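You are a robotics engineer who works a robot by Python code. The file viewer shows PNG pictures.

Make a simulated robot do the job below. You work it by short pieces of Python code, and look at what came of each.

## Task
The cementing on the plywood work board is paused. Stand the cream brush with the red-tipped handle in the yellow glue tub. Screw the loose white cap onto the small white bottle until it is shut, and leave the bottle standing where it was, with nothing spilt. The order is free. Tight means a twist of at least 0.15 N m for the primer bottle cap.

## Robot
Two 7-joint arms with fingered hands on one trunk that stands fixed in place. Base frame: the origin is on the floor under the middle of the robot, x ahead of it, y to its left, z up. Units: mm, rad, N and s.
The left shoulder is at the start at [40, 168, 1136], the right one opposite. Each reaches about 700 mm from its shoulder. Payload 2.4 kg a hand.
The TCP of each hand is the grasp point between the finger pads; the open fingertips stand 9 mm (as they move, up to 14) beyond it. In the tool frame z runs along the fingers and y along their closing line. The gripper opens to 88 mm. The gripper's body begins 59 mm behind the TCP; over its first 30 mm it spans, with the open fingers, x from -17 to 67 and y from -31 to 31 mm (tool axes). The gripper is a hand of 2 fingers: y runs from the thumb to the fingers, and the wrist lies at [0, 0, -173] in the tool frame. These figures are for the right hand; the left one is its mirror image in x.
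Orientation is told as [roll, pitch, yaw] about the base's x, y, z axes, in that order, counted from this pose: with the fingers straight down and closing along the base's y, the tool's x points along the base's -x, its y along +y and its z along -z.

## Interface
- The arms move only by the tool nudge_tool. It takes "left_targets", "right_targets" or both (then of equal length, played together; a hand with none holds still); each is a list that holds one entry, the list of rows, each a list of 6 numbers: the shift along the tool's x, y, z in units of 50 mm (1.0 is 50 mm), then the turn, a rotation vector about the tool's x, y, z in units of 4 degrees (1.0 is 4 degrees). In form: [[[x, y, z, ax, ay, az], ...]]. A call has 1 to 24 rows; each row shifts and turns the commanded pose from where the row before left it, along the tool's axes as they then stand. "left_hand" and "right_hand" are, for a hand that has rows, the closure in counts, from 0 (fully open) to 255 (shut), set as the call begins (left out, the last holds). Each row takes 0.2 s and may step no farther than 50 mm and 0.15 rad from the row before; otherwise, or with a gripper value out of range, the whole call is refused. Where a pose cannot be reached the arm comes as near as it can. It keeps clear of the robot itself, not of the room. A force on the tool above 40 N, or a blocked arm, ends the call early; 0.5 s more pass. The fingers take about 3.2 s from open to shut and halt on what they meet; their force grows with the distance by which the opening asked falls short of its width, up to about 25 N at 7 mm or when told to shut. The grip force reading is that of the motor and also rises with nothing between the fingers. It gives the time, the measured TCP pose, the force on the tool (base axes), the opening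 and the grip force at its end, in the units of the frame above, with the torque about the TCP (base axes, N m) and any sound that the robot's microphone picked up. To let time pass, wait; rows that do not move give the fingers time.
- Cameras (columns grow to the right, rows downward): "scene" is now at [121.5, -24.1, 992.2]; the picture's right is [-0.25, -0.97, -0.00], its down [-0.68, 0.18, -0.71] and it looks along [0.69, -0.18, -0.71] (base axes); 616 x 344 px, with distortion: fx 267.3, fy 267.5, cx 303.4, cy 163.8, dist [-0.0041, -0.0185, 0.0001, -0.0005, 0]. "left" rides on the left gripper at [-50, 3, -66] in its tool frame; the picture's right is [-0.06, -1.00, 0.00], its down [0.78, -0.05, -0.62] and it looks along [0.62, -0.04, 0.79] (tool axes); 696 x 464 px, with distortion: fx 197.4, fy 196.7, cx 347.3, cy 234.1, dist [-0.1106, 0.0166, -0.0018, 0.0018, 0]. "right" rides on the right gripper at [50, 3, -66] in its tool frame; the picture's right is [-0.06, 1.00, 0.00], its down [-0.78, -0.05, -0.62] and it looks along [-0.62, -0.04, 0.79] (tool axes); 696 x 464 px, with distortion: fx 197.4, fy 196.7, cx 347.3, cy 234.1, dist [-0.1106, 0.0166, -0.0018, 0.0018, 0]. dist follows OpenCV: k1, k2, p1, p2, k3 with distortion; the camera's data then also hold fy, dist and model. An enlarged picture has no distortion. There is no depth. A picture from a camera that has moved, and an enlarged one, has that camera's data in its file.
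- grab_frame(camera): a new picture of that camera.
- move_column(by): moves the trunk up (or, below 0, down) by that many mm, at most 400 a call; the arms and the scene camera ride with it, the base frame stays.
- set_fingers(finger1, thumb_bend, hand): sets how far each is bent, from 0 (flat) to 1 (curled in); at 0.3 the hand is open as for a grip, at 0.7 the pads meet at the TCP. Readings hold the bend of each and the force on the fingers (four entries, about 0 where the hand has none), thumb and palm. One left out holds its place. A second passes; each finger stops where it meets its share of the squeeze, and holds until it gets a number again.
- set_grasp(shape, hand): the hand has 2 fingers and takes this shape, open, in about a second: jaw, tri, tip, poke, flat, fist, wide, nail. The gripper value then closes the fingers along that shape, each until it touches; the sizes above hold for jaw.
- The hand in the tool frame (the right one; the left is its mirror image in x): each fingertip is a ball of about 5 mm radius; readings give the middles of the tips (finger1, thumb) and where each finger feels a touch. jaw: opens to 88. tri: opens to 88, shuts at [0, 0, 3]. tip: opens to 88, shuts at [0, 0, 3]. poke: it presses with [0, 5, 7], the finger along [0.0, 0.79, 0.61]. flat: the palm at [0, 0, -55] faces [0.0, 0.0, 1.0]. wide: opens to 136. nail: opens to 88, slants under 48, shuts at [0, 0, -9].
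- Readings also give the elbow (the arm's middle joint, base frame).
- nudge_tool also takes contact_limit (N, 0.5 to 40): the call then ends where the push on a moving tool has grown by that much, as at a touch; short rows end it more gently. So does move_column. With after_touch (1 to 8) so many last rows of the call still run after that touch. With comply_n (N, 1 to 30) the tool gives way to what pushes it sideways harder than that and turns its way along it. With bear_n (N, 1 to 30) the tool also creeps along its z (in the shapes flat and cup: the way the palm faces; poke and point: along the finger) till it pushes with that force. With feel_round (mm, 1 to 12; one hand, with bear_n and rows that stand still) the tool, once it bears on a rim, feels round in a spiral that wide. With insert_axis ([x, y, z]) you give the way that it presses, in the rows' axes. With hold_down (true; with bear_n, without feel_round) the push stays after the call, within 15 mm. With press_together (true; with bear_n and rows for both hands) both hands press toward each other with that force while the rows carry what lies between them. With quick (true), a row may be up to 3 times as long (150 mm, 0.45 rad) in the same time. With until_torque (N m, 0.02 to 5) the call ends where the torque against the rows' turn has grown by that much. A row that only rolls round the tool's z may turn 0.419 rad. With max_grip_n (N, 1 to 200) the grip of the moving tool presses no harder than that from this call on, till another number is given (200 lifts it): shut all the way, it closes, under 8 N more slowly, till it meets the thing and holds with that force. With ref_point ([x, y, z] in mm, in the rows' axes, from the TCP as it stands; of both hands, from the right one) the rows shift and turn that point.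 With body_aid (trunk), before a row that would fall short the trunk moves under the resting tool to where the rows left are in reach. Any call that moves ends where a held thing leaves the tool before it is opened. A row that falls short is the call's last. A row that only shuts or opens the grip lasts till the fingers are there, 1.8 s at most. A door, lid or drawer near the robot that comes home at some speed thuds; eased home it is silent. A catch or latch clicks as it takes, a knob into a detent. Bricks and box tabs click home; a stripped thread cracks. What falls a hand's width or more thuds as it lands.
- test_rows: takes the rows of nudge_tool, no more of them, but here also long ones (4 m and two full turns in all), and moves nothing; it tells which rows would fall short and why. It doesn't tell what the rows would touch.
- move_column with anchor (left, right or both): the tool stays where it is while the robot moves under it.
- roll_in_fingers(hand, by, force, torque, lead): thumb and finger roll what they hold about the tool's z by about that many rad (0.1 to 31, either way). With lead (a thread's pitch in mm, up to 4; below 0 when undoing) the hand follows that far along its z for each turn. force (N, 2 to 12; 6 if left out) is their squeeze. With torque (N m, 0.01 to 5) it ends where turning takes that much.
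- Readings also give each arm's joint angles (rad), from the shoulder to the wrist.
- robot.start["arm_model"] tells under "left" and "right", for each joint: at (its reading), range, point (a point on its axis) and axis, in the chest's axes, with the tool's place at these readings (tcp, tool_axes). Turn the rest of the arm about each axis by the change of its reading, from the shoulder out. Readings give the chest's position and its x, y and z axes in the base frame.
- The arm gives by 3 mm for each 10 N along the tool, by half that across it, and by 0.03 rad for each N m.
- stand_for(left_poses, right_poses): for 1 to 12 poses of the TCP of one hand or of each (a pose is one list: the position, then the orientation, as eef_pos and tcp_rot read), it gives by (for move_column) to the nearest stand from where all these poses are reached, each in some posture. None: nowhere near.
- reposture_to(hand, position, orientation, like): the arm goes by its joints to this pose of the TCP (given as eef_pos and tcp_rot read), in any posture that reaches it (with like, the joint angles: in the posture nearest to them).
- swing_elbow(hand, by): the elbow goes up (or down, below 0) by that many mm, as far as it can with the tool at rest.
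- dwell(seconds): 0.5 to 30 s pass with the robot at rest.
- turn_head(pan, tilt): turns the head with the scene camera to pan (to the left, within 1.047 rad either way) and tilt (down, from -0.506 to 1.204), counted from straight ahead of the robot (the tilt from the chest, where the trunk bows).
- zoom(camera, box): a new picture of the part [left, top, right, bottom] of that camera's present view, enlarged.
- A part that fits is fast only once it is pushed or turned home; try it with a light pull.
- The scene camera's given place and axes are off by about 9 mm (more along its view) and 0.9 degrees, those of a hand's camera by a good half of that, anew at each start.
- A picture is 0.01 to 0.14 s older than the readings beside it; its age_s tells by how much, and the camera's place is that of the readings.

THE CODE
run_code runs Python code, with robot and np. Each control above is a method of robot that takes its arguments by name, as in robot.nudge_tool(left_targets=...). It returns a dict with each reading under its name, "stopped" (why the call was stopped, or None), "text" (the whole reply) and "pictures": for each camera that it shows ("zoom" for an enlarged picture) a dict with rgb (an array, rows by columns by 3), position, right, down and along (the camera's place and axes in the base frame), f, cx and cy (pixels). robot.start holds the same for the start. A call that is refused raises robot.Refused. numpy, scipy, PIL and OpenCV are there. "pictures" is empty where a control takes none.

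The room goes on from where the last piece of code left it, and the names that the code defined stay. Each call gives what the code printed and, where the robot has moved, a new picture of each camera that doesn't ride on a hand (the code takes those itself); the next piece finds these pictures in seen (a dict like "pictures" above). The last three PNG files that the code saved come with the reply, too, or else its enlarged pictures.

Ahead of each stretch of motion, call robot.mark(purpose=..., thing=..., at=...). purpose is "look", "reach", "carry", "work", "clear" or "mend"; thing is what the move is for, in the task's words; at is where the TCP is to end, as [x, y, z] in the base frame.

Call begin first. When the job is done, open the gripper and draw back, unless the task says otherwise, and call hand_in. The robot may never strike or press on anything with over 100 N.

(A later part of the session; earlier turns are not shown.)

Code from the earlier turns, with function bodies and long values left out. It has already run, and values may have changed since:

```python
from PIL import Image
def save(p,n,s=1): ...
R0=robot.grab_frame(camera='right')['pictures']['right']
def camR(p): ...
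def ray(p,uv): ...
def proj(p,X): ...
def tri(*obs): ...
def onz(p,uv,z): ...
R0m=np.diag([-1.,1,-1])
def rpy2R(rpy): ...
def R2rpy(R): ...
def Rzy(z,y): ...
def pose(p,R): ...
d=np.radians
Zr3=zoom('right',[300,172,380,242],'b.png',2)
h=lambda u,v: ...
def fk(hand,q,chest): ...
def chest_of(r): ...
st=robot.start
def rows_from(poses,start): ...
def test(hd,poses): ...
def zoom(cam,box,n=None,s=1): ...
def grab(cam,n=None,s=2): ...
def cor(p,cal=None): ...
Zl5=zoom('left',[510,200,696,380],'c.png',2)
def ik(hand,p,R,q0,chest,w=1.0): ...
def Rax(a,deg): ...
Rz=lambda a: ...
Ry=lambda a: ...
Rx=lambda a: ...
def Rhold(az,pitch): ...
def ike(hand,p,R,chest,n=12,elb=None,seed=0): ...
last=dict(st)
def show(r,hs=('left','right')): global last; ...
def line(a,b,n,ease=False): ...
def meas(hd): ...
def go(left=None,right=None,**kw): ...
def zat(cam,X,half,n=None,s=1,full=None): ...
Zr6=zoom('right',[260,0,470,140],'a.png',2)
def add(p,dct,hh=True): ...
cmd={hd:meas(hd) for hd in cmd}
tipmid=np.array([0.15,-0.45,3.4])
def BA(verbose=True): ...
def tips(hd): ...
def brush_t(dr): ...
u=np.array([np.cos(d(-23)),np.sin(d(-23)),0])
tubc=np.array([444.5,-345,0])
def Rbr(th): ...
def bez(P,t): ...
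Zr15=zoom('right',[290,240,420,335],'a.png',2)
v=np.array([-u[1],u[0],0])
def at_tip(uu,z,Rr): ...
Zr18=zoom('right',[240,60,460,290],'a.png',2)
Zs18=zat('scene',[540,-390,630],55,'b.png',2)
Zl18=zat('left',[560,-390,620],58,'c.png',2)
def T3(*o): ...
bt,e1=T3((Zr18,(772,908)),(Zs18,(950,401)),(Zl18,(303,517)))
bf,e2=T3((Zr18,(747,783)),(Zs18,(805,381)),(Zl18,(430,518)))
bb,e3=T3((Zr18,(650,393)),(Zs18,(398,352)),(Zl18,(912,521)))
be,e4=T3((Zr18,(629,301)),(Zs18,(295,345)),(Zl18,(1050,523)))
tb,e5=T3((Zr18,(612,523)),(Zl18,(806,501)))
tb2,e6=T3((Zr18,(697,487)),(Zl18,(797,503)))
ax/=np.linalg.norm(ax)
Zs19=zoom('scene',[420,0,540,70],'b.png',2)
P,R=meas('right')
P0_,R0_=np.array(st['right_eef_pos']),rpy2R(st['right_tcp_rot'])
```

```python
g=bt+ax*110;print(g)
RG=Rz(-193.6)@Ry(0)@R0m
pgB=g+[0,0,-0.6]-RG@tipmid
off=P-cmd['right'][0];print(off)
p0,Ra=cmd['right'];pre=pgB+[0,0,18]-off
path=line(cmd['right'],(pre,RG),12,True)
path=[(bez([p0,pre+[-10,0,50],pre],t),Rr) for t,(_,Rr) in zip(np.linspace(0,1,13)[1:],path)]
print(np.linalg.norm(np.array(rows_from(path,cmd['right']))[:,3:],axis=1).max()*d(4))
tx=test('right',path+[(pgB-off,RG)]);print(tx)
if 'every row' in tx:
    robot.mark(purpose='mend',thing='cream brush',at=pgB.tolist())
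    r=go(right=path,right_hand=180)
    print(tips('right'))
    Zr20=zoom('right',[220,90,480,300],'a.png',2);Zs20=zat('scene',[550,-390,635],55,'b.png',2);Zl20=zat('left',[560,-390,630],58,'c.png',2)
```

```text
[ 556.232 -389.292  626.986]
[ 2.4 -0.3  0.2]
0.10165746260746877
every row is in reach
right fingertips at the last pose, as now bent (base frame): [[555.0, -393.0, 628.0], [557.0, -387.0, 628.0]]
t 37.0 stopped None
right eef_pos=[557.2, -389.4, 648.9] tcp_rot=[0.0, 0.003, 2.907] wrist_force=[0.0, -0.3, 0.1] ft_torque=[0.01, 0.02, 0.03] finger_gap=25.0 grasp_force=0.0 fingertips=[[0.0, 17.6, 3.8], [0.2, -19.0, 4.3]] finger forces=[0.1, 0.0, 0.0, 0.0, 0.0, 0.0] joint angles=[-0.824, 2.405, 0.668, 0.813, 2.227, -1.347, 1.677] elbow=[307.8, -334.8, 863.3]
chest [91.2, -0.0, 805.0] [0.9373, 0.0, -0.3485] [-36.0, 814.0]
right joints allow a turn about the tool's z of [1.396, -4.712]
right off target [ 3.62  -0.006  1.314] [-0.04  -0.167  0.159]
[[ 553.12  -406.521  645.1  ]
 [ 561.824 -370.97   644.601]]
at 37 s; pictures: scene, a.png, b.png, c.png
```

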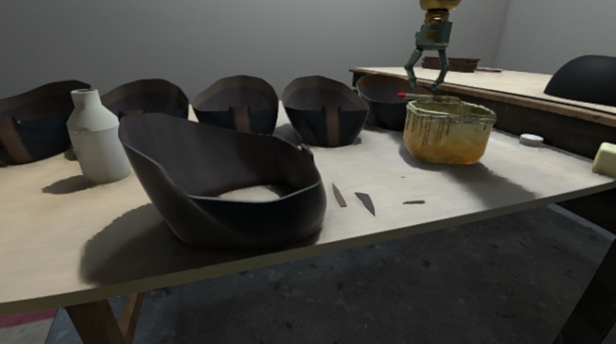

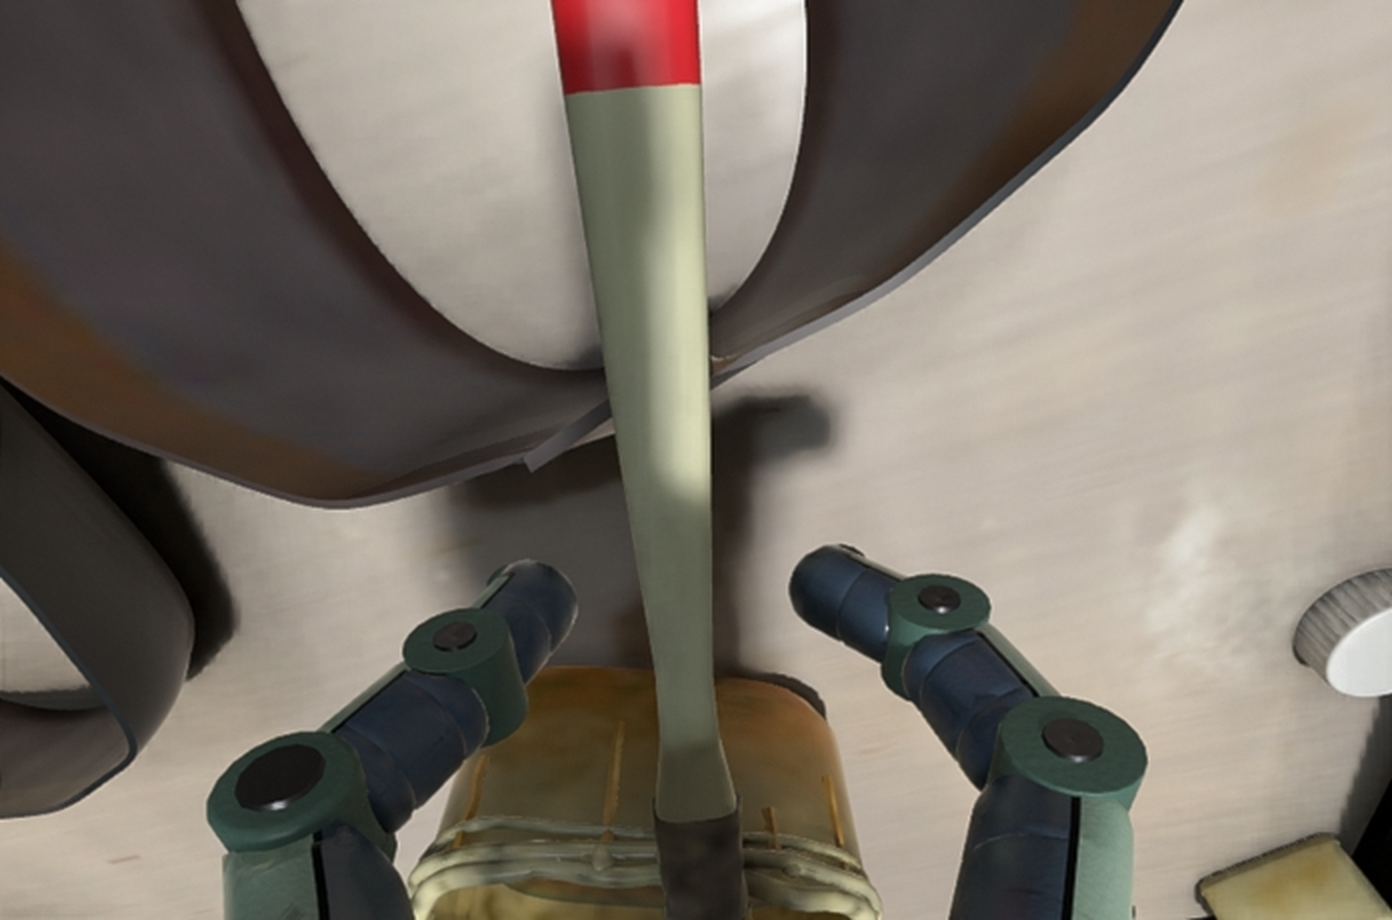

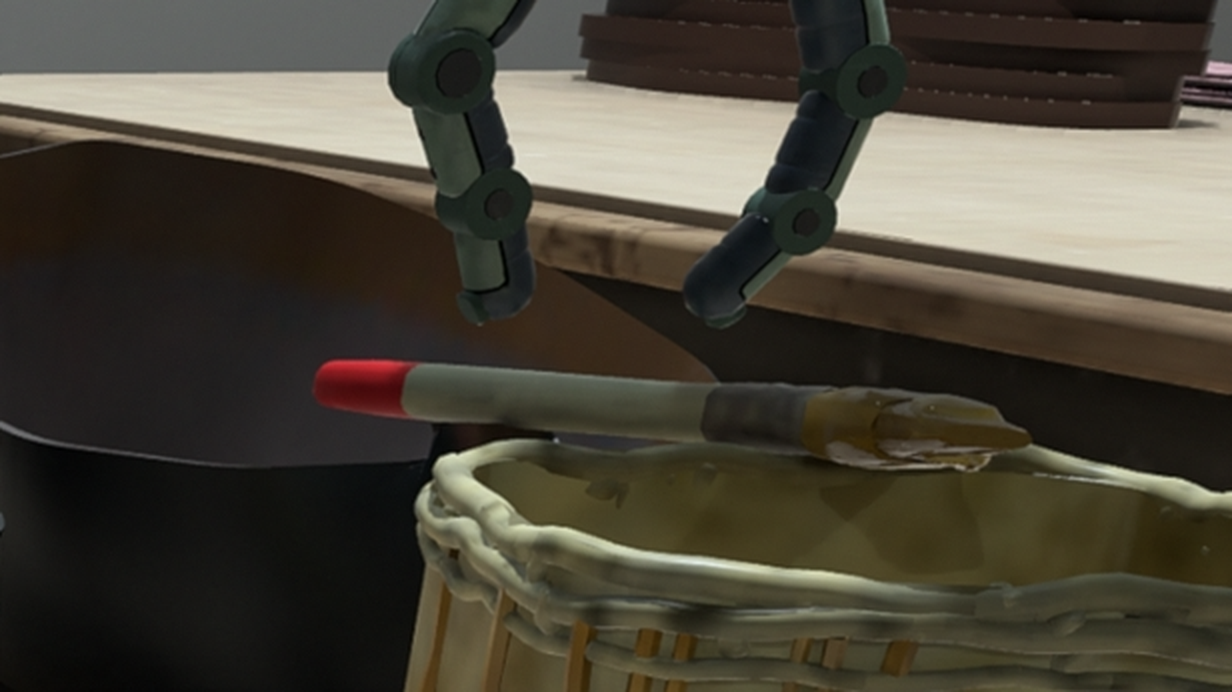

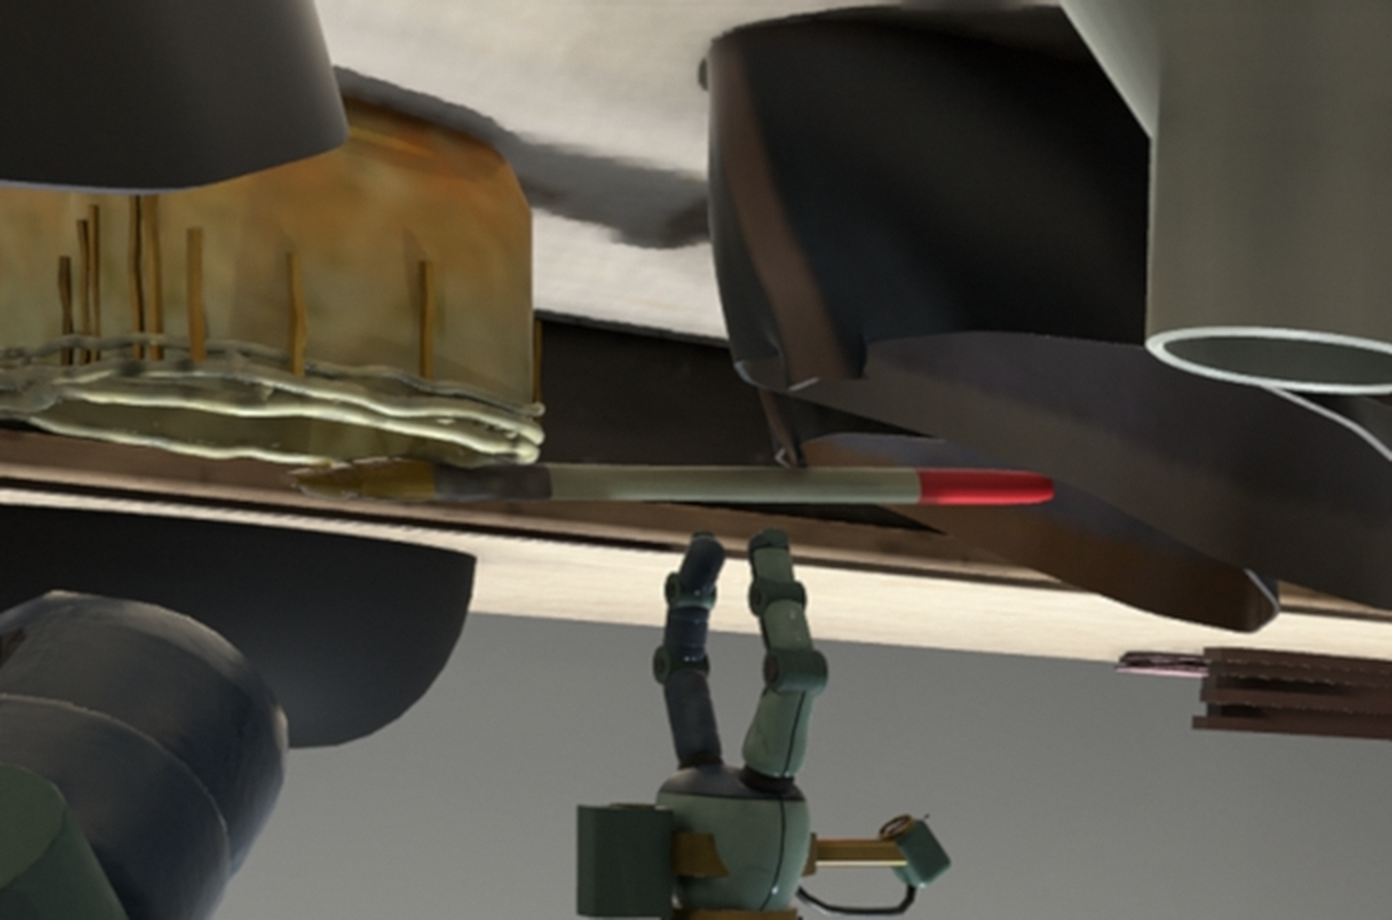

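```python
T=tips('right');m=T.mean(0)
def atdist(p,uv,X):
    o,dd=ray(cor(p),h(*uv));return o+dd*np.linalg.norm((X-o)[:2])/np.linalg.norm(dd[:2])
for p,a_,b_ in((Zl20,(737.5,550),(741,484.5)),(Zs20,(608,290),(590,406))):
    A_,B_=atdist(p,a_,m),atdist(p,b_,m);print(A_,B_,A_[2]-B_[2])
print(proj(cor(Zr20),T)*2+.5,proj(cor(Zs20),T)*2+.5,proj(cor(Zl20),T)*2+.5)
print(proj(cor(Zr20),[m-[0,0,17.5]])*2+.5)
print([onz(cor(Zr20),h(*uv),627) for uv in[(628,520),(711,516)]],m)
```

```text
[ 555.99  -389.06   646.437] [ 556.869 -388.874  627.977] 18.45927257018309
[ 555.421 -391.117  644.688] [ 555.08  -391.508  625.869] 18.819156802834982
[[802.204 576.461]
 [505.015 591.158]] [[695.059 286.584]
 [479.954 288.996]] [[713.03  547.494]
 [774.906 542.082]]
[[656.637 513.811]]
[array([ 557.589, -384.486,  627.   ]), array([ 554.633, -395.859,  627.   ])] [ 557.472 -388.745  644.85 ]
at 37 s; pictures: none, as the robot has not moved
```

```python
P,R=meas('right');print(R.T@(Zr20['position']-P),R.T@camR(Zr20))
print(R0_.T@(R0['position']-P0_),R0_.T@camR(R0))
pt=cmd['right'][0]+[-0.8,0.4,-19.2]
robot.mark(purpose='mend',thing='cream brush',at=pt.tolist())
r=go(right=line(cmd['right'],(pt,RG),4,True),contact_limit=3)
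Zr21=zoom('right',[220,90,480,300],'a.png',2);Zs21=zat('scene',[550,-390,635],55,'b.png',2);Zl21=zat('left',[560,-390,630],58,'c.png',2)
```

```text
[ 48.402   5.958 -65.455] [[-0.064 -0.783 -0.619]
 [ 0.998 -0.05  -0.041]
 [ 0.001 -0.62   0.785]]
[ 49.765   2.4   -65.25 ] [[-0.065 -0.784 -0.617]
 [ 0.998 -0.051 -0.039]
 [-0.001 -0.619  0.786]]
t 38.4 stopped None
right eef_pos=[553.8, -390.4, 629.8] tcp_rot=[0.0, 0.003, 2.905] wrist_force=[0.5, -0.3, -0.5] ft_torque=[-0.01, -0.02, 0.01] finger_gap=25.0 grasp_force=0.0 fingertips=[[0.0, 17.6, 3.8], [0.2, -19.0, 4.3]] finger forces=[0.1, 0.0, 0.0, 0.0, 0.1, 0.0] joint angles=[-0.859, 2.396, 0.668, 0.831, 2.225, -1.302, 1.684] elbow=[309.3, -338.5, 852.6]
chest [91.2, -0.0, 805.0] [0.9373, 0.0, -0.3485] [-36.0, 814.0]
right joints allow a turn about the tool's z of [1.396, -4.712]
right off target [ 1.02  -1.406  1.414] [-0.04  -0.167  0.044]
at 38 s; pictures: scene, a.png, b.png, c.png
```

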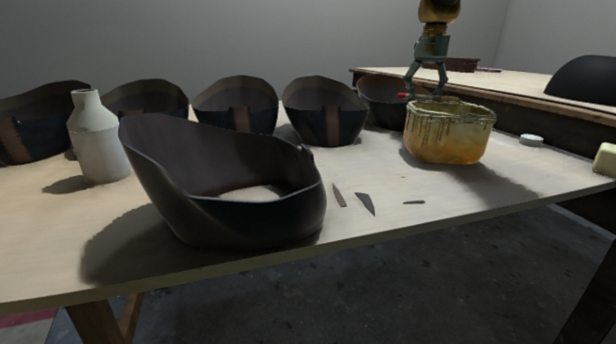

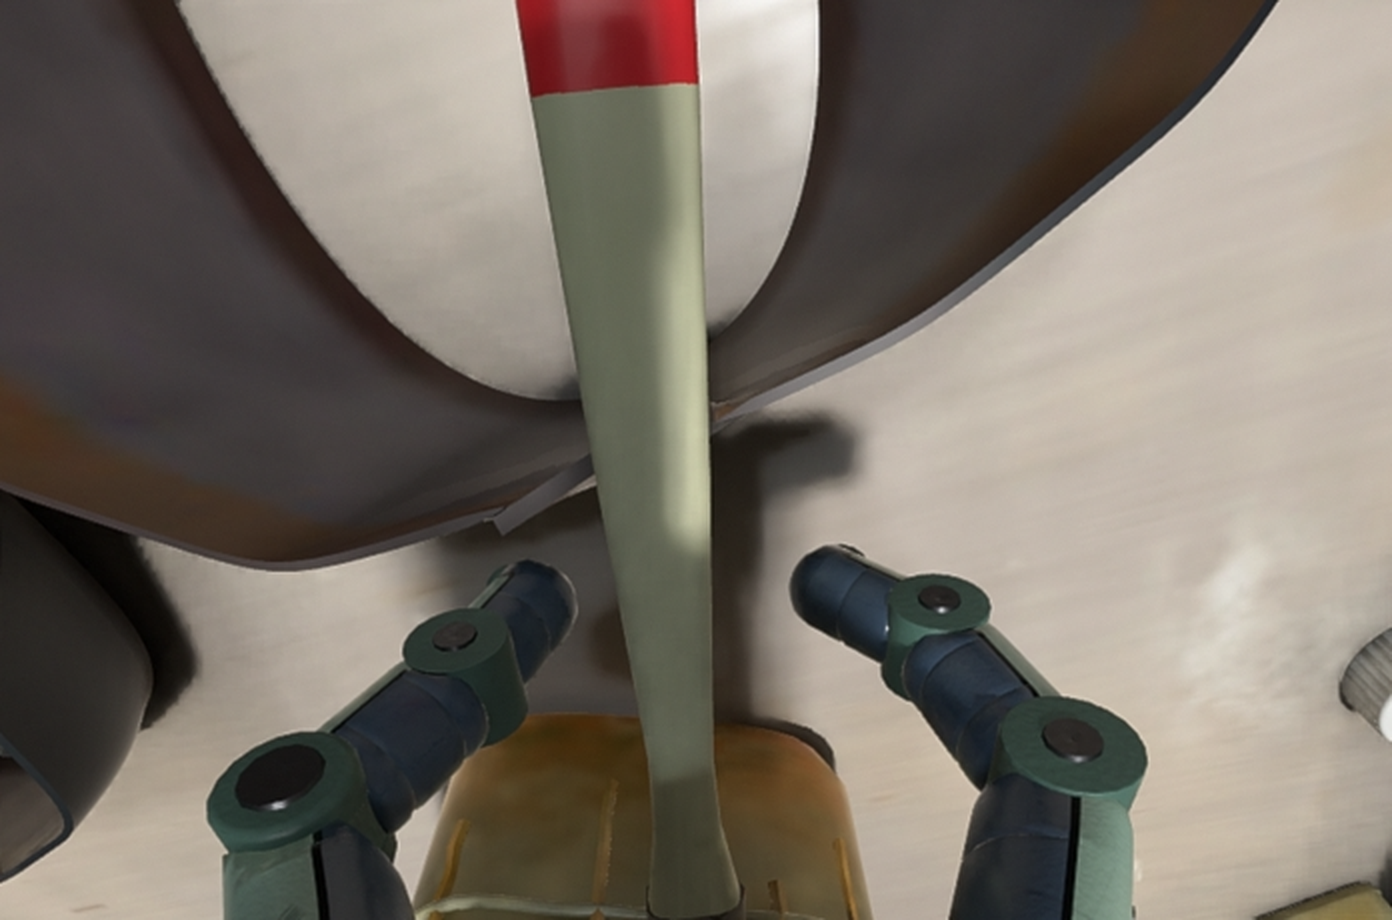

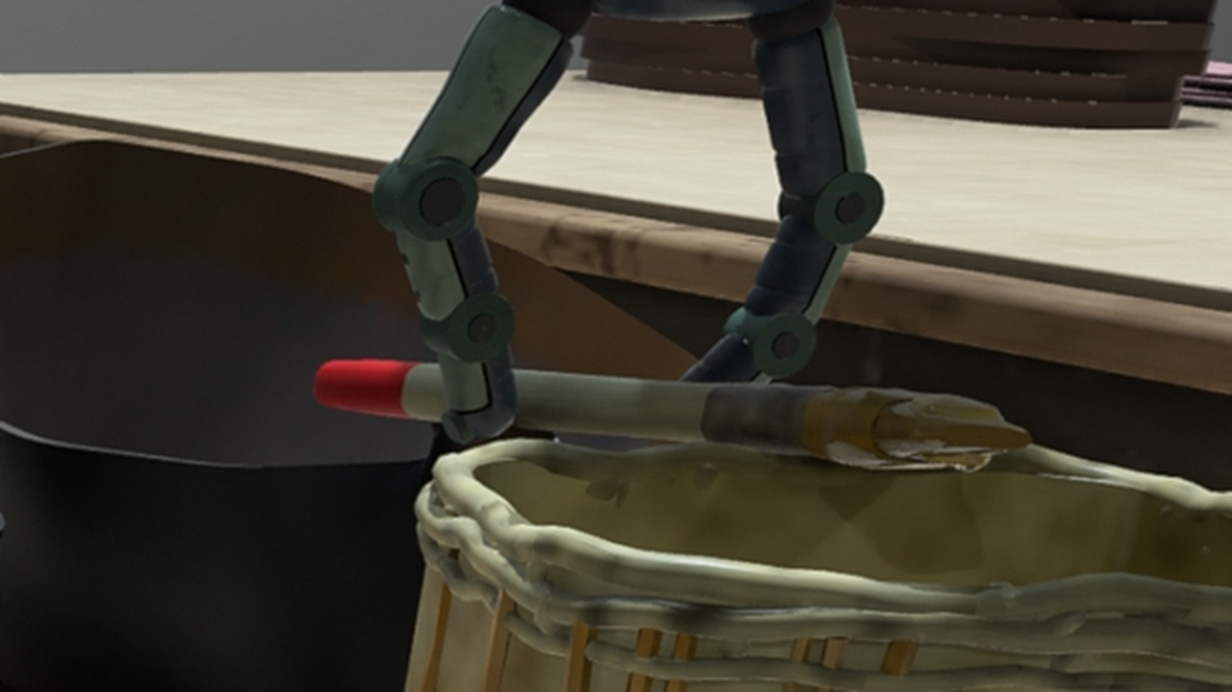

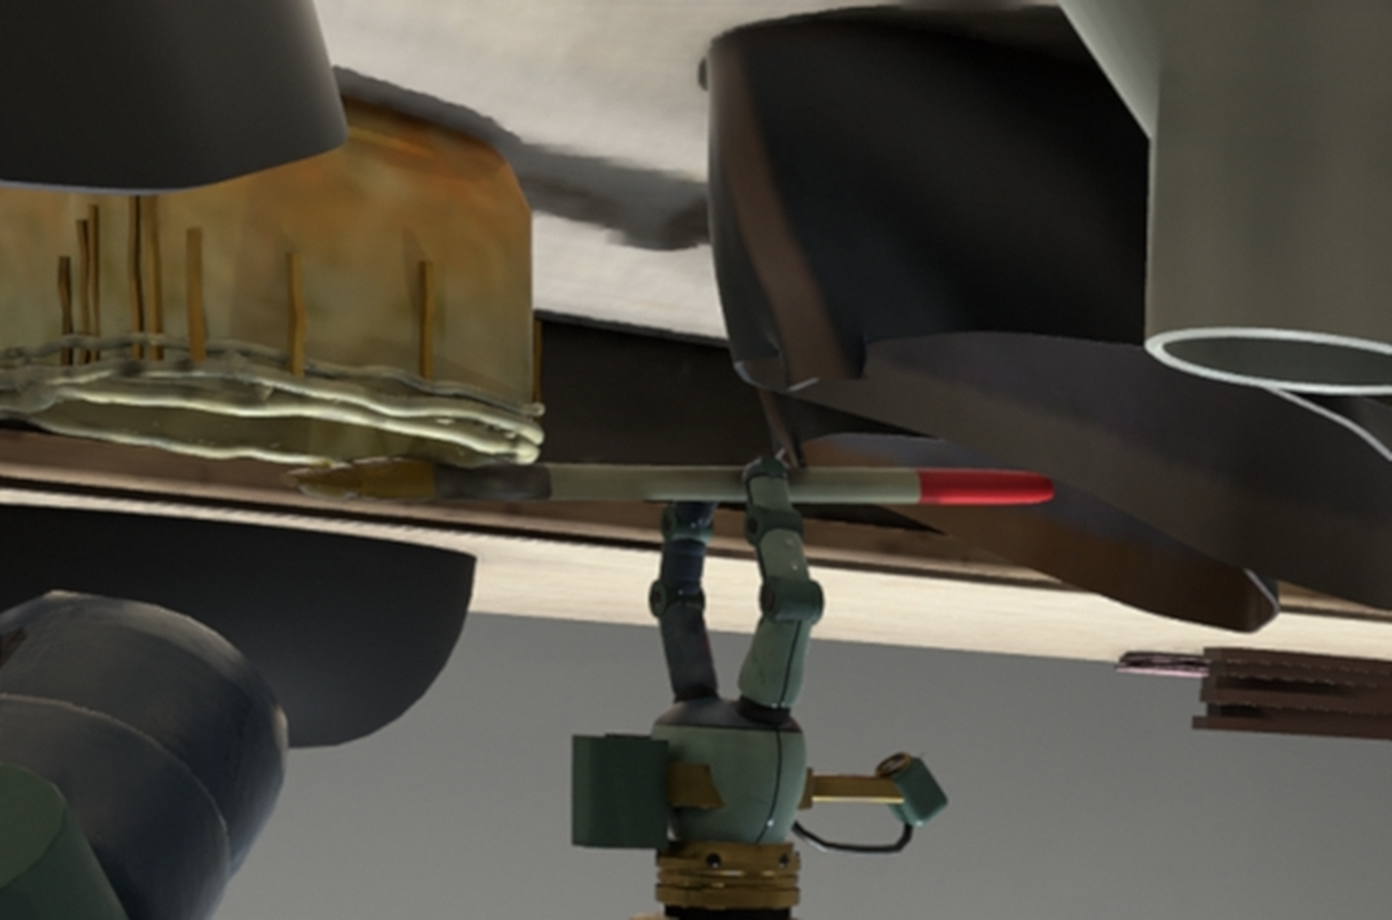

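```python
pt=cmd['right'][0]-RG[:,1]*1.6
r=go(right=[(pt,RG)]*4,right_hand=255,max_grip_n=12)
Zr21=zoom('right',[220,90,480,300],'a.png',2);Zs21=zat('scene',[550,-390,635],55,'b.png',2);Zl21=zat('left',[560,-390,630],58,'c.png',2)
```

```text
t 39.7 stopped None
right eef_pos=[556.1, -389.2, 628.8] tcp_rot=[0.0, 0.003, 2.907] wrist_force=[0.7, 0.0, 0.4] ft_torque=[-0.04, 0.01, 0.0] finger_gap=10.2 grasp_force=11.7 fingertips=[[0.5, 11.7, 3.6], [0.0, -8.6, 3.3]] finger forces=[11.2, 0.0, 0.0, 0.0, 11.1, 0.1] joint angles=[-0.855, 2.398, 0.668, 0.841, 2.224, -1.299, 1.691] elbow=[311.0, -335.4, 854.8]
chest [91.3, -0.0, 805.0] [0.9373, 0.0, -0.3486] [-36.0, 814.0]
left_mean force [-0.18, -0.04, 0.2]
right_mean force [-0.22, 0.19, 0.1]
right_touch [[-0.1, 8.6, 3.2], [-0.5, -6.1, 2.5]]
right joints allow a turn about the tool's z of [1.396, -4.712]
right off target [ 2.943 -1.761  0.414] [-0.04  -0.167  0.159]
at 40 s; pictures: scene, a.png, b.png, c.png
```

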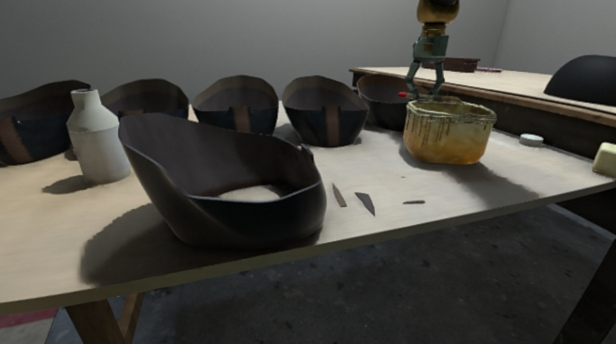

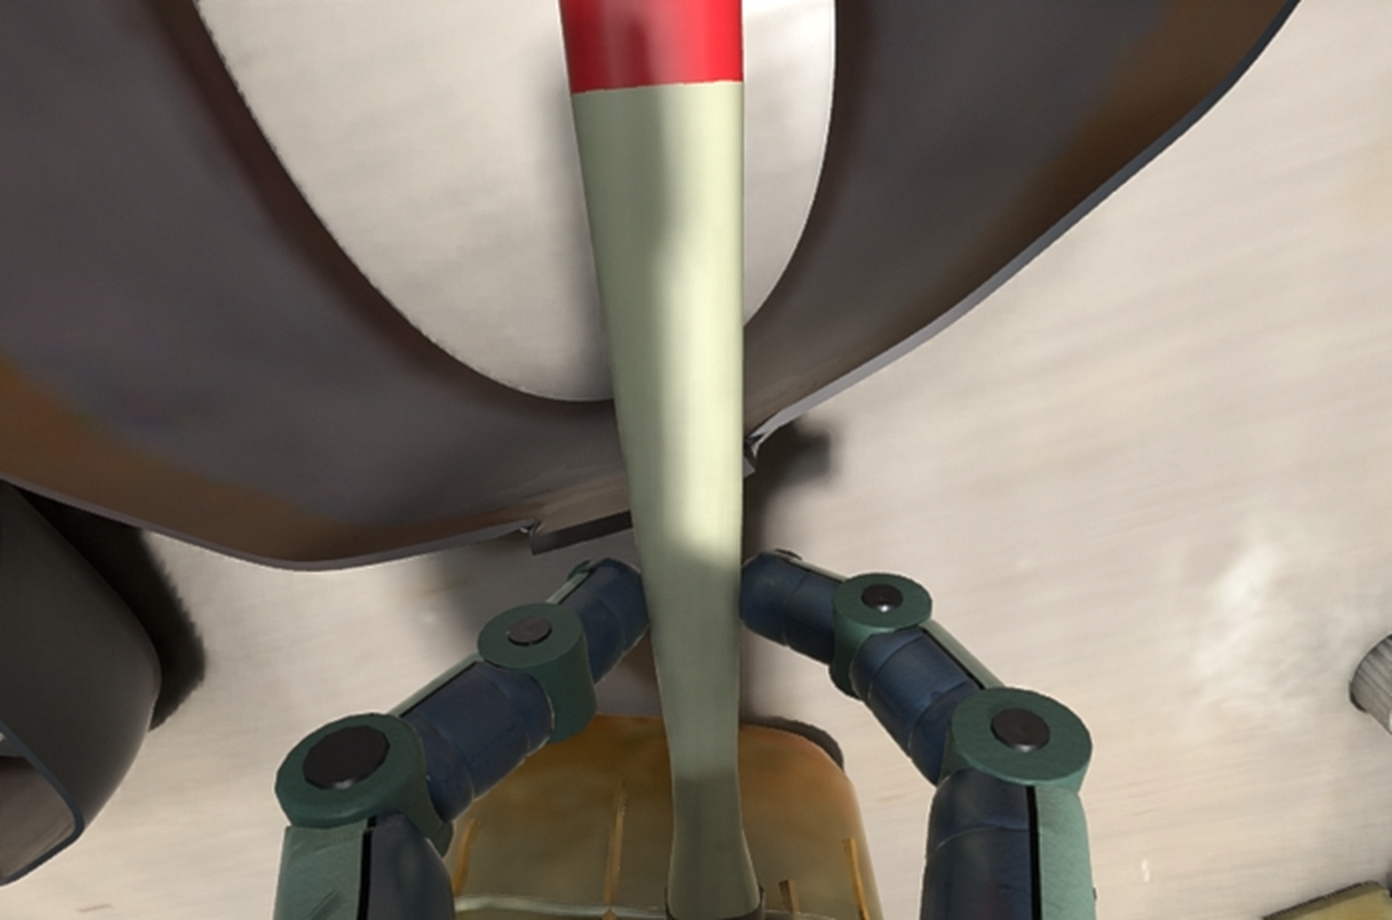

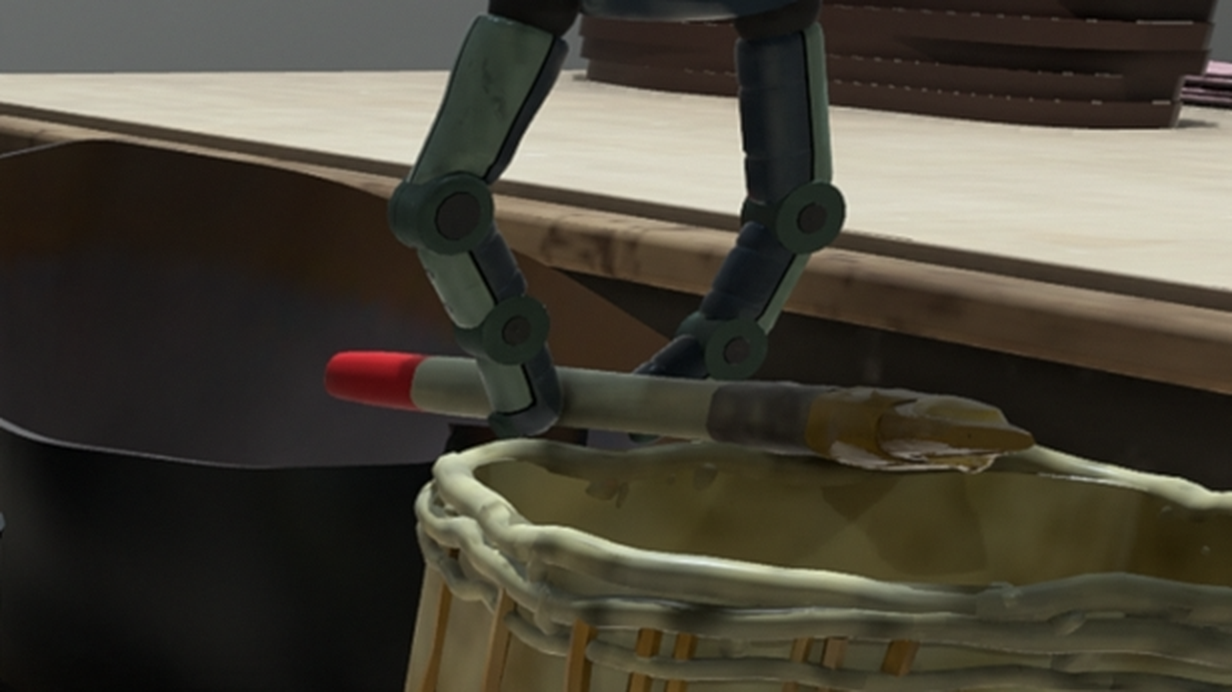

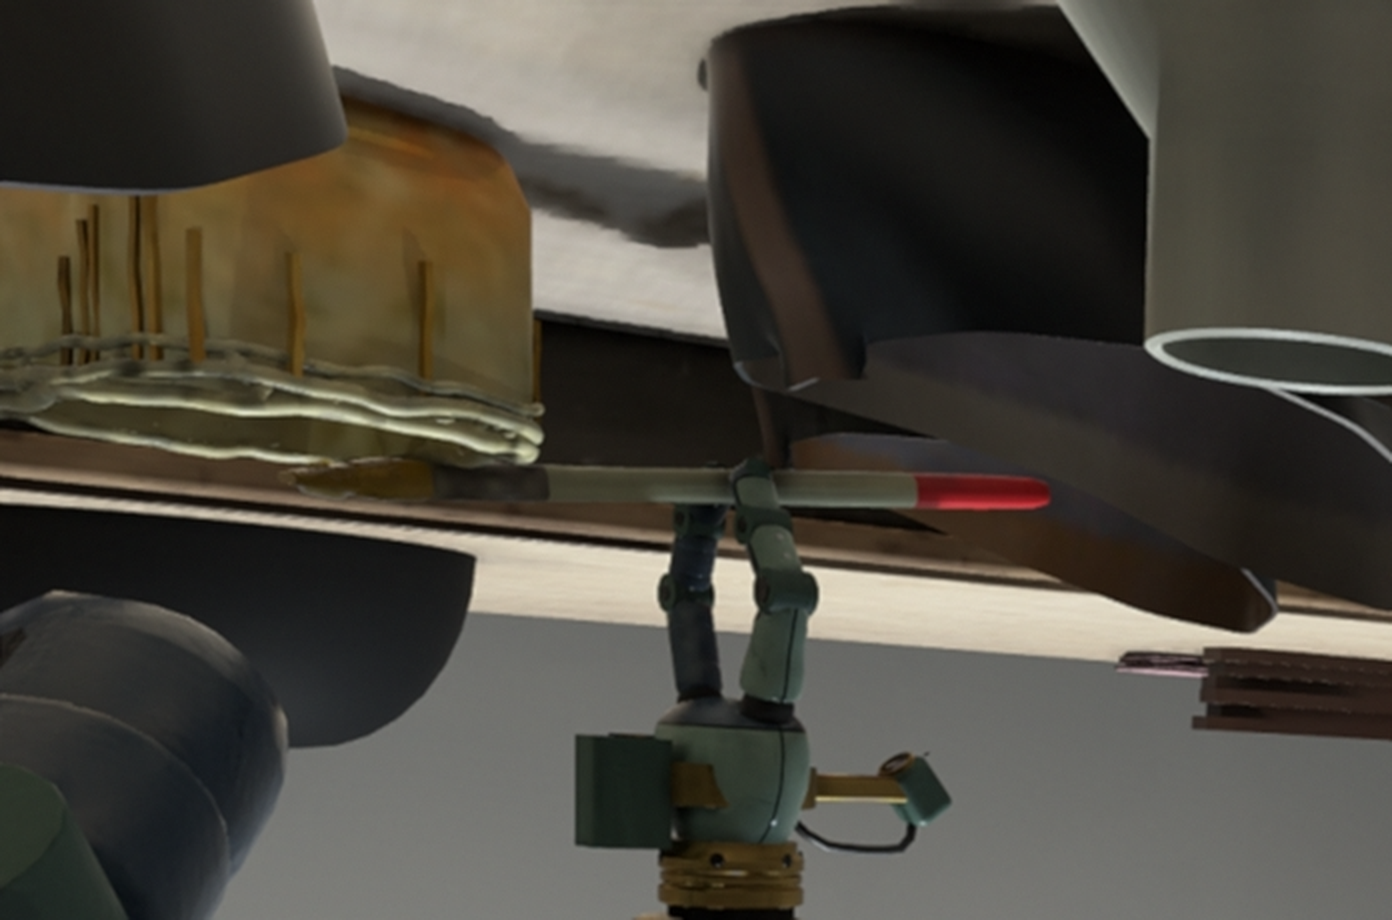

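```python
a=RG.T@(bt+[0,-0.3,0]-cmd['right'][0]);print(a)
def Rbr(th,yaw=-203): return Rz(yaw)@Ry(th+6.7)@R0m
def at_tip(uu,z,Rr,vv=-3): return (tubc+u*uu+v*vv+[0,0,z]-Rr@a,Rr)
def mkpath(yaw):
    tipE=tubc+u*16+v*-3+[0,0,645]
    out=[]
    for t in np.linspace(0,1,17)[1:]:
        s=0.5*t+0.5*(3*t*t-2*t**3)
        Rr=Rbr(-6.7+s*84.7,-193.6+(yaw+193.6)*s)
        out.append((bez([bt,bt+[0,0,18],tipE+[0,0,12],tipE],t)-Rr@a,Rr))
    return out
for yaw in(-203,-193.6):
    path=mkpath(yaw)
    q=np.array(last['right_joint angles']);ch=chest_of(last)
    full=path+[at_tip(17,z,path[-1][1]) for z in(620,590,566)]
    for i,(p,R_) in enumerate(full):
        q,e=ik('right',p,R_,q,ch)
        if i%3==0: print(p.round(),q,round(e,1),fk('right',q,ch)[2][3].round())
    print(test('right',full))
```

```text
[-105.631    1.35   -12.435]
[ 554. -388.  637.] [-0.803  2.359  0.661  0.931  2.179 -1.244  1.743] 0.0 [ 302. -345.  862.]
[ 553. -389.  670.] [-0.557  2.208  0.592  1.286  1.941 -1.028  1.987] 0.0 [ 258. -374.  888.]
[ 542. -386.  706.] [-0.277  2.027  0.483  1.663  1.475 -0.868  2.384] 0.0 [ 204. -403.  891.]
[ 522. -379.  734.] [-0.131  1.754  0.495  2.001  0.858 -0.959  2.742] 0.0 [ 157. -430.  844.]
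[ 498. -370.  748.] [-0.123  1.524  0.496  2.241  0.349 -1.068  2.922] 0.0 [ 129. -437.  789.]
[ 479. -361.  749.] [-0.047  1.355  0.352  2.354 -0.026 -1.111  2.984] 0.0 [ 112. -433.  745.]
[ 480. -362.  670.] [ 0.066  1.04   0.097  2.251 -0.316 -0.965  2.895] 0.0 [  95. -401.  663.]
every row is in reach
right fingertips at the last pose, as now bent (base frame): [[480.0, -373.0, 670.0], [488.0, -355.0, 671.0]]
[ 554. -387.  637.] [-0.803  2.36   0.662  0.933  2.178 -1.244  1.739] 0.0 [ 302. -345.  862.]
[ 553. -385.  670.] [-0.561  2.208  0.601  1.289  1.945 -1.027  1.958] 0.0 [ 258. -374.  888.]
[ 544. -380.  706.] [-0.289  2.015  0.505  1.663  1.503 -0.853  2.3  ] 0.0 [ 203. -405.  888.]
[ 524. -372.  734.] [-0.133  1.715  0.519  1.992  0.918 -0.889  2.597] 0.0 [ 153. -432.  835.]
[ 499. -364.  748.] [-0.096  1.415  0.532  2.221  0.447 -0.917  2.698] 0.0 [ 116. -436.  764.]
[ 480. -358.  749.] [-0.049  1.161  0.476  2.326  0.136 -0.859  2.675] 0.0 [  92. -420.  702.]
[ 481. -358.  670.] [-0.001  0.899  0.278  2.225 -0.109 -0.686  2.606] 0.0 [  76. -383.  639.]
every row is in reach
right fingertips at the last pose, as now bent (base frame): [[483.0, -370.0, 670.0], [488.0, -351.0, 671.0]]
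at 40 s; pictures: scene
```

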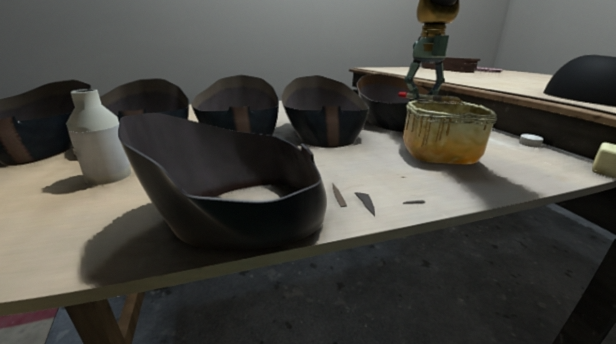

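```python
yaw=-201
tipE=tubc+u*15+v*-3+[0,0,638];path=[]
for t in np.linspace(0,1,18)[1:]:
    s=0.5*t+0.5*(3*t*t-2*t**3)
    Rr=Rbr(-6.7+s*82.7,-193.6+(yaw+193.6)*s)
    path.append((bez([bt,bt+[0,0,18],tipE+[0,0,18],tipE],t)-Rr@a,Rr))
path+=[at_tip(15,z,Rr) for z in(629,619,608,598,590,584,581)]
robot.mark(purpose='carry',thing='cream brush',at=path[-1][0].tolist())
r=go(right=path)
Zr22=zoom('right',[220,170,480,370],'a.png',2);Zs22=zat('scene',[450,-350,670],110,'b.png',2);Zl22=zat('left',[450,-350,690],75,'c.png',2)
```

```text
t 44.9 stopped None
right eef_pos=[483.3, -361.2, 685.0] tcp_rot=[-0.033, 1.45, 2.739] wrist_force=[0.4, -0.2, -0.4] ft_torque=[0.04, 0.02, -0.02] finger_gap=10.1 grasp_force=12.0 fingertips=[[0.5, 11.7, 3.6], [0.0, -8.6, 3.3]] finger forces=[10.7, 0.1, 0.0, 0.0, 10.7, 0.0] joint angles=[0.145, 0.848, 0.225, 2.274, -0.099, -0.927, 2.527] elbow=[99.4, -372.0, 623.9]
chest [90.3, 0.6, 807.6] [0.938, 0.0, -0.3466] [-36.0, 814.0]
right_touch [[-0.1, 8.6, 3.8], [0.3, -7.5, 2.8]]
right joints allow a turn about the tool's z of [2.269, -6.283]
right off target [1.635 0.392 0.805] [ 0.075 -0.439 -0.191]
at 45 s; pictures: scene, a.png, b.png, c.png
```

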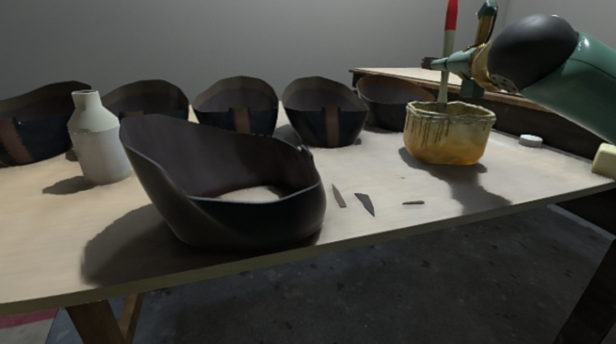

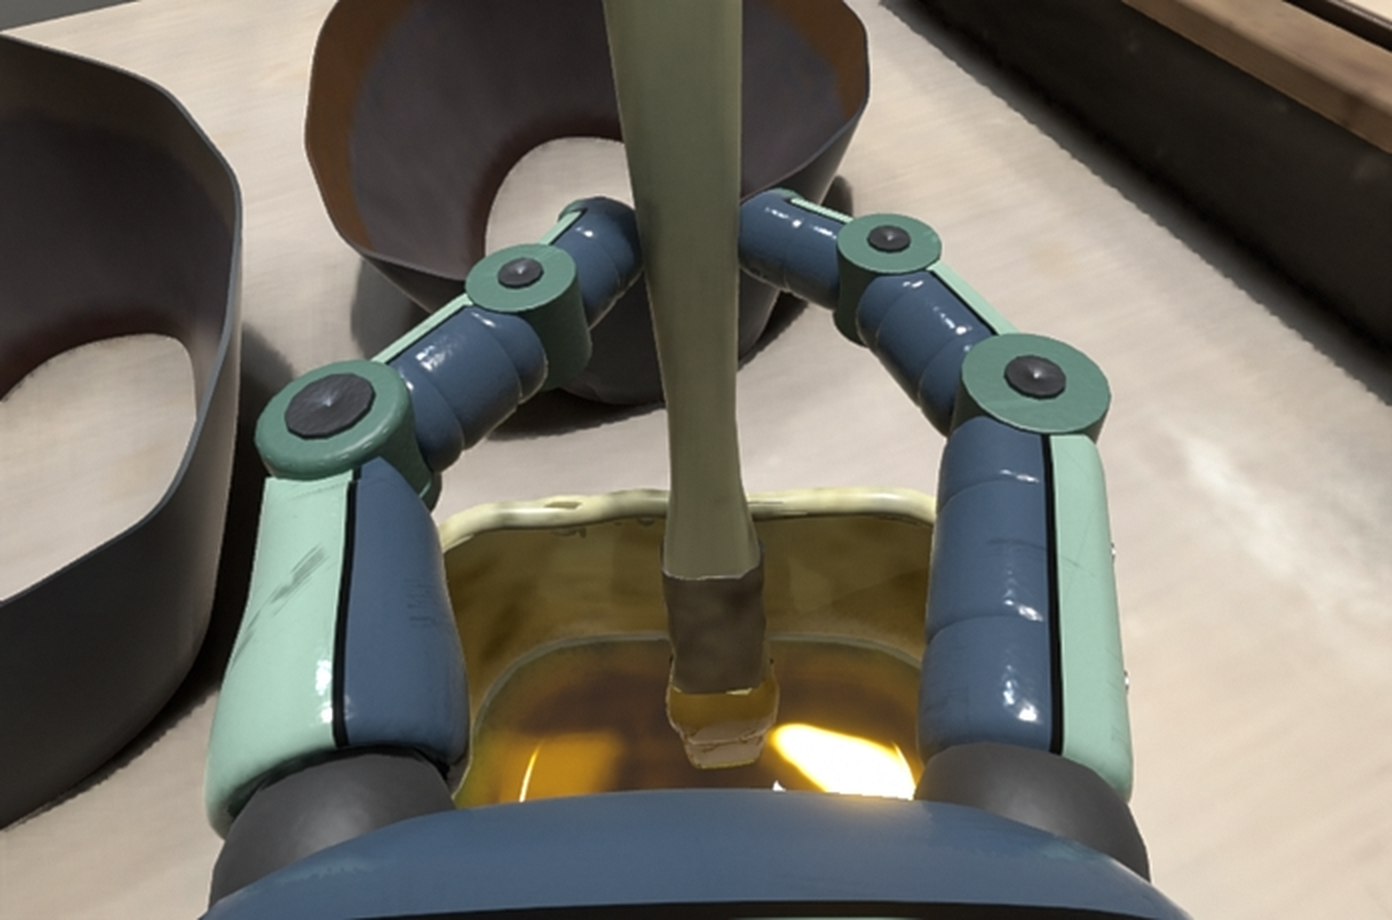

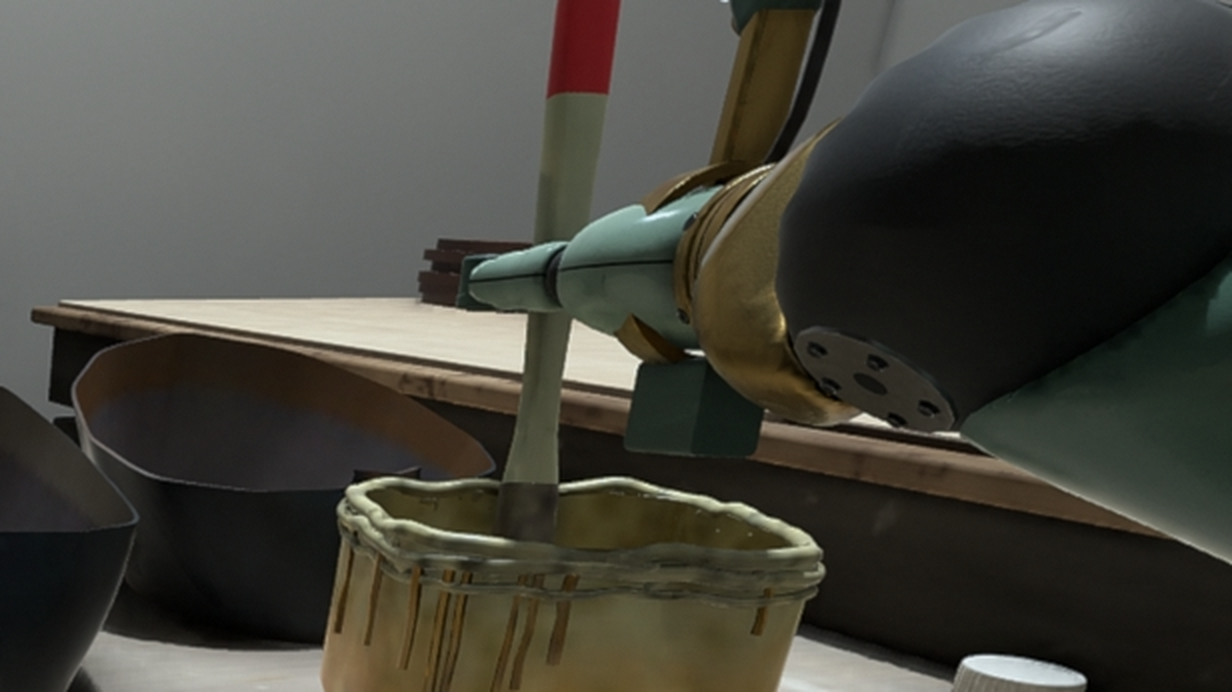

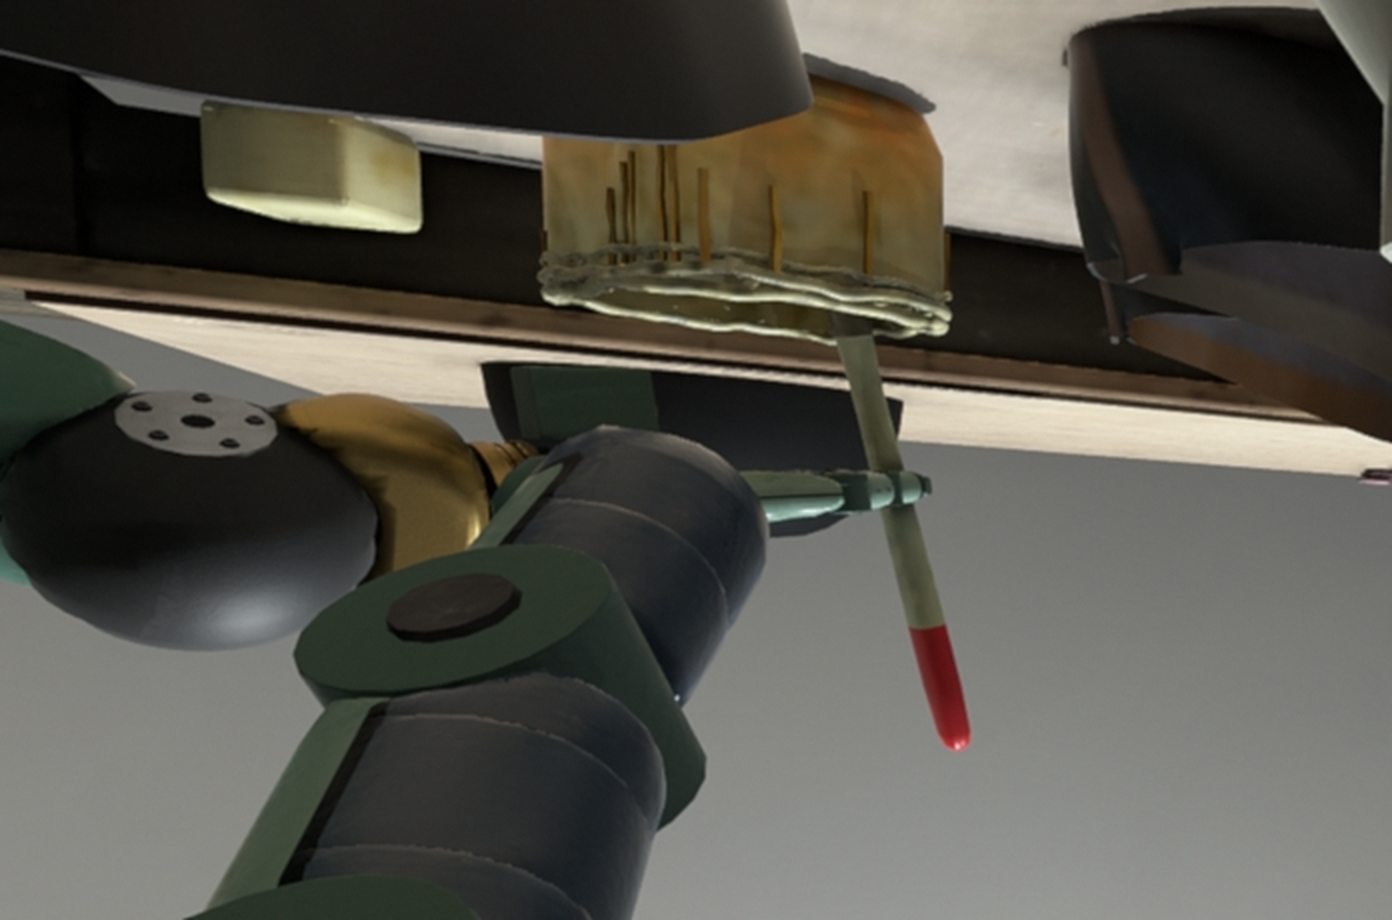

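```python
f_,e1=T3((Zs22,(529,483)),(Zl22,(855,336)),(Zr22,(712,557)))
b_,e2=T3((Zs22,(577,95)),(Zl22,(928,627)))
uv_=lambda X:np.array([(X-tubc)@u,(X-tubc)@v,X[2]])
ax2=(b_-f_);print(uv_(f_),e1,uv_(b_),e2,np.linalg.norm(ax2));ax2/=np.linalg.norm(ax2)
print(np.degrees(np.arctan2(ax2[2],ax2@u)),np.degrees(np.arctan2(ax2@v,ax2[2])),'tip',uv_(f_-ax2*57.7))
for uv in[(655,512),(770,516)]: print(uv_(onz(cor(Zr22),h(*uv),628.5)))
print(uv_(T3((Zr22,(562,506)),(Zr15,(524,135)),(Zr3,(712,815)))[0]))
for z in(570,575,580,585):print(z,uv_(onz(cor(Zr22),h(810,640),z)),uv_(onz(cor(Zr15),h(790,172),z)))
```

```text
[ 31.957  -2.12  634.639] [0.32  0.952 1.039] [ 57.597  -2.672 737.16 ] [0.884 0.884] 105.68071338371894
75.95883937024496 -0.3085677198671375 tip [ 17.958  -1.818 578.663]
[ 41.944   6.965 628.5  ]
[ 40.861 -11.757 628.5  ]
[ 41.158  21.781 632.206]
570 [ 43.719 -20.261 570.   ] [ 40.345 -18.295 570.   ]
575 [ 41.791 -19.942 575.   ] [ 39.824 -18.121 575.   ]
580 [ 39.863 -19.622 580.   ] [ 39.303 -17.947 580.   ]
585 [ 37.935 -19.302 585.   ] [ 38.782 -17.773 585.   ]
at 45 s; pictures: none, as the robot has not moved
```

```python
p0,Rr=cmd['right']
dz=np.cumsum([2,2.5,2,1,0.7]+[0.5]*15)
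robot.mark(purpose='carry',thing='cream brush',at=(p0-[0,0,14]).tolist())
r=go(right=[(p0-[0,0,z],Rr) for z in dz],contact_limit=1.0)
Zr23=zoom('right',[220,170,480,370],'a.png',2);Zs23=zat('scene',[450,-350,670],110,'b.png',2);Zl23=zat('left',[450,-350,690],75,'c.png',2)
```

```text
t 49.7 stopped stopped in row 20 (right hand): the force on the tool changed by as much as was asked; the commanded pose now lies on the row's line, as far along as the tool got
right eef_pos=[482.4, -362.2, 669.3] tcp_rot=[-0.039, 1.447, 2.733] wrist_force=[0.6, 0.3, -0.1] ft_torque=[0.02, 0.02, 0.04] finger_gap=10.4 grasp_force=11.3 fingertips=[[0.5, 11.7, 3.6], [0.0, -8.6, 3.3]] finger forces=[11.8, 0.0, 0.0, 0.0, 11.8, 0.0] joint angles=[0.133, 0.805, 0.208, 2.244, -0.145, -0.881, 2.525] elbow=[92.4, -366.6, 616.3]
chest [90.3, 0.6, 807.6] [0.938, -0.0001, -0.3466] [-36.0, 814.0]
right_touch [[-0.2, 8.0, 2.9], [-0.3, -6.1, 2.3]]
right joints allow a turn about the tool's z of [2.269, -6.283]
stopped in row 20 (right hand) the force on the tool changed by as much as was asked; the commanded pose now lies on the row's line, as far along as the tool got
right off target [ 0.735 -0.608  0.805] [ 0.181 -0.297 -0.194]
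at 50 s; pictures: scene, a.png, b.png, c.png
```

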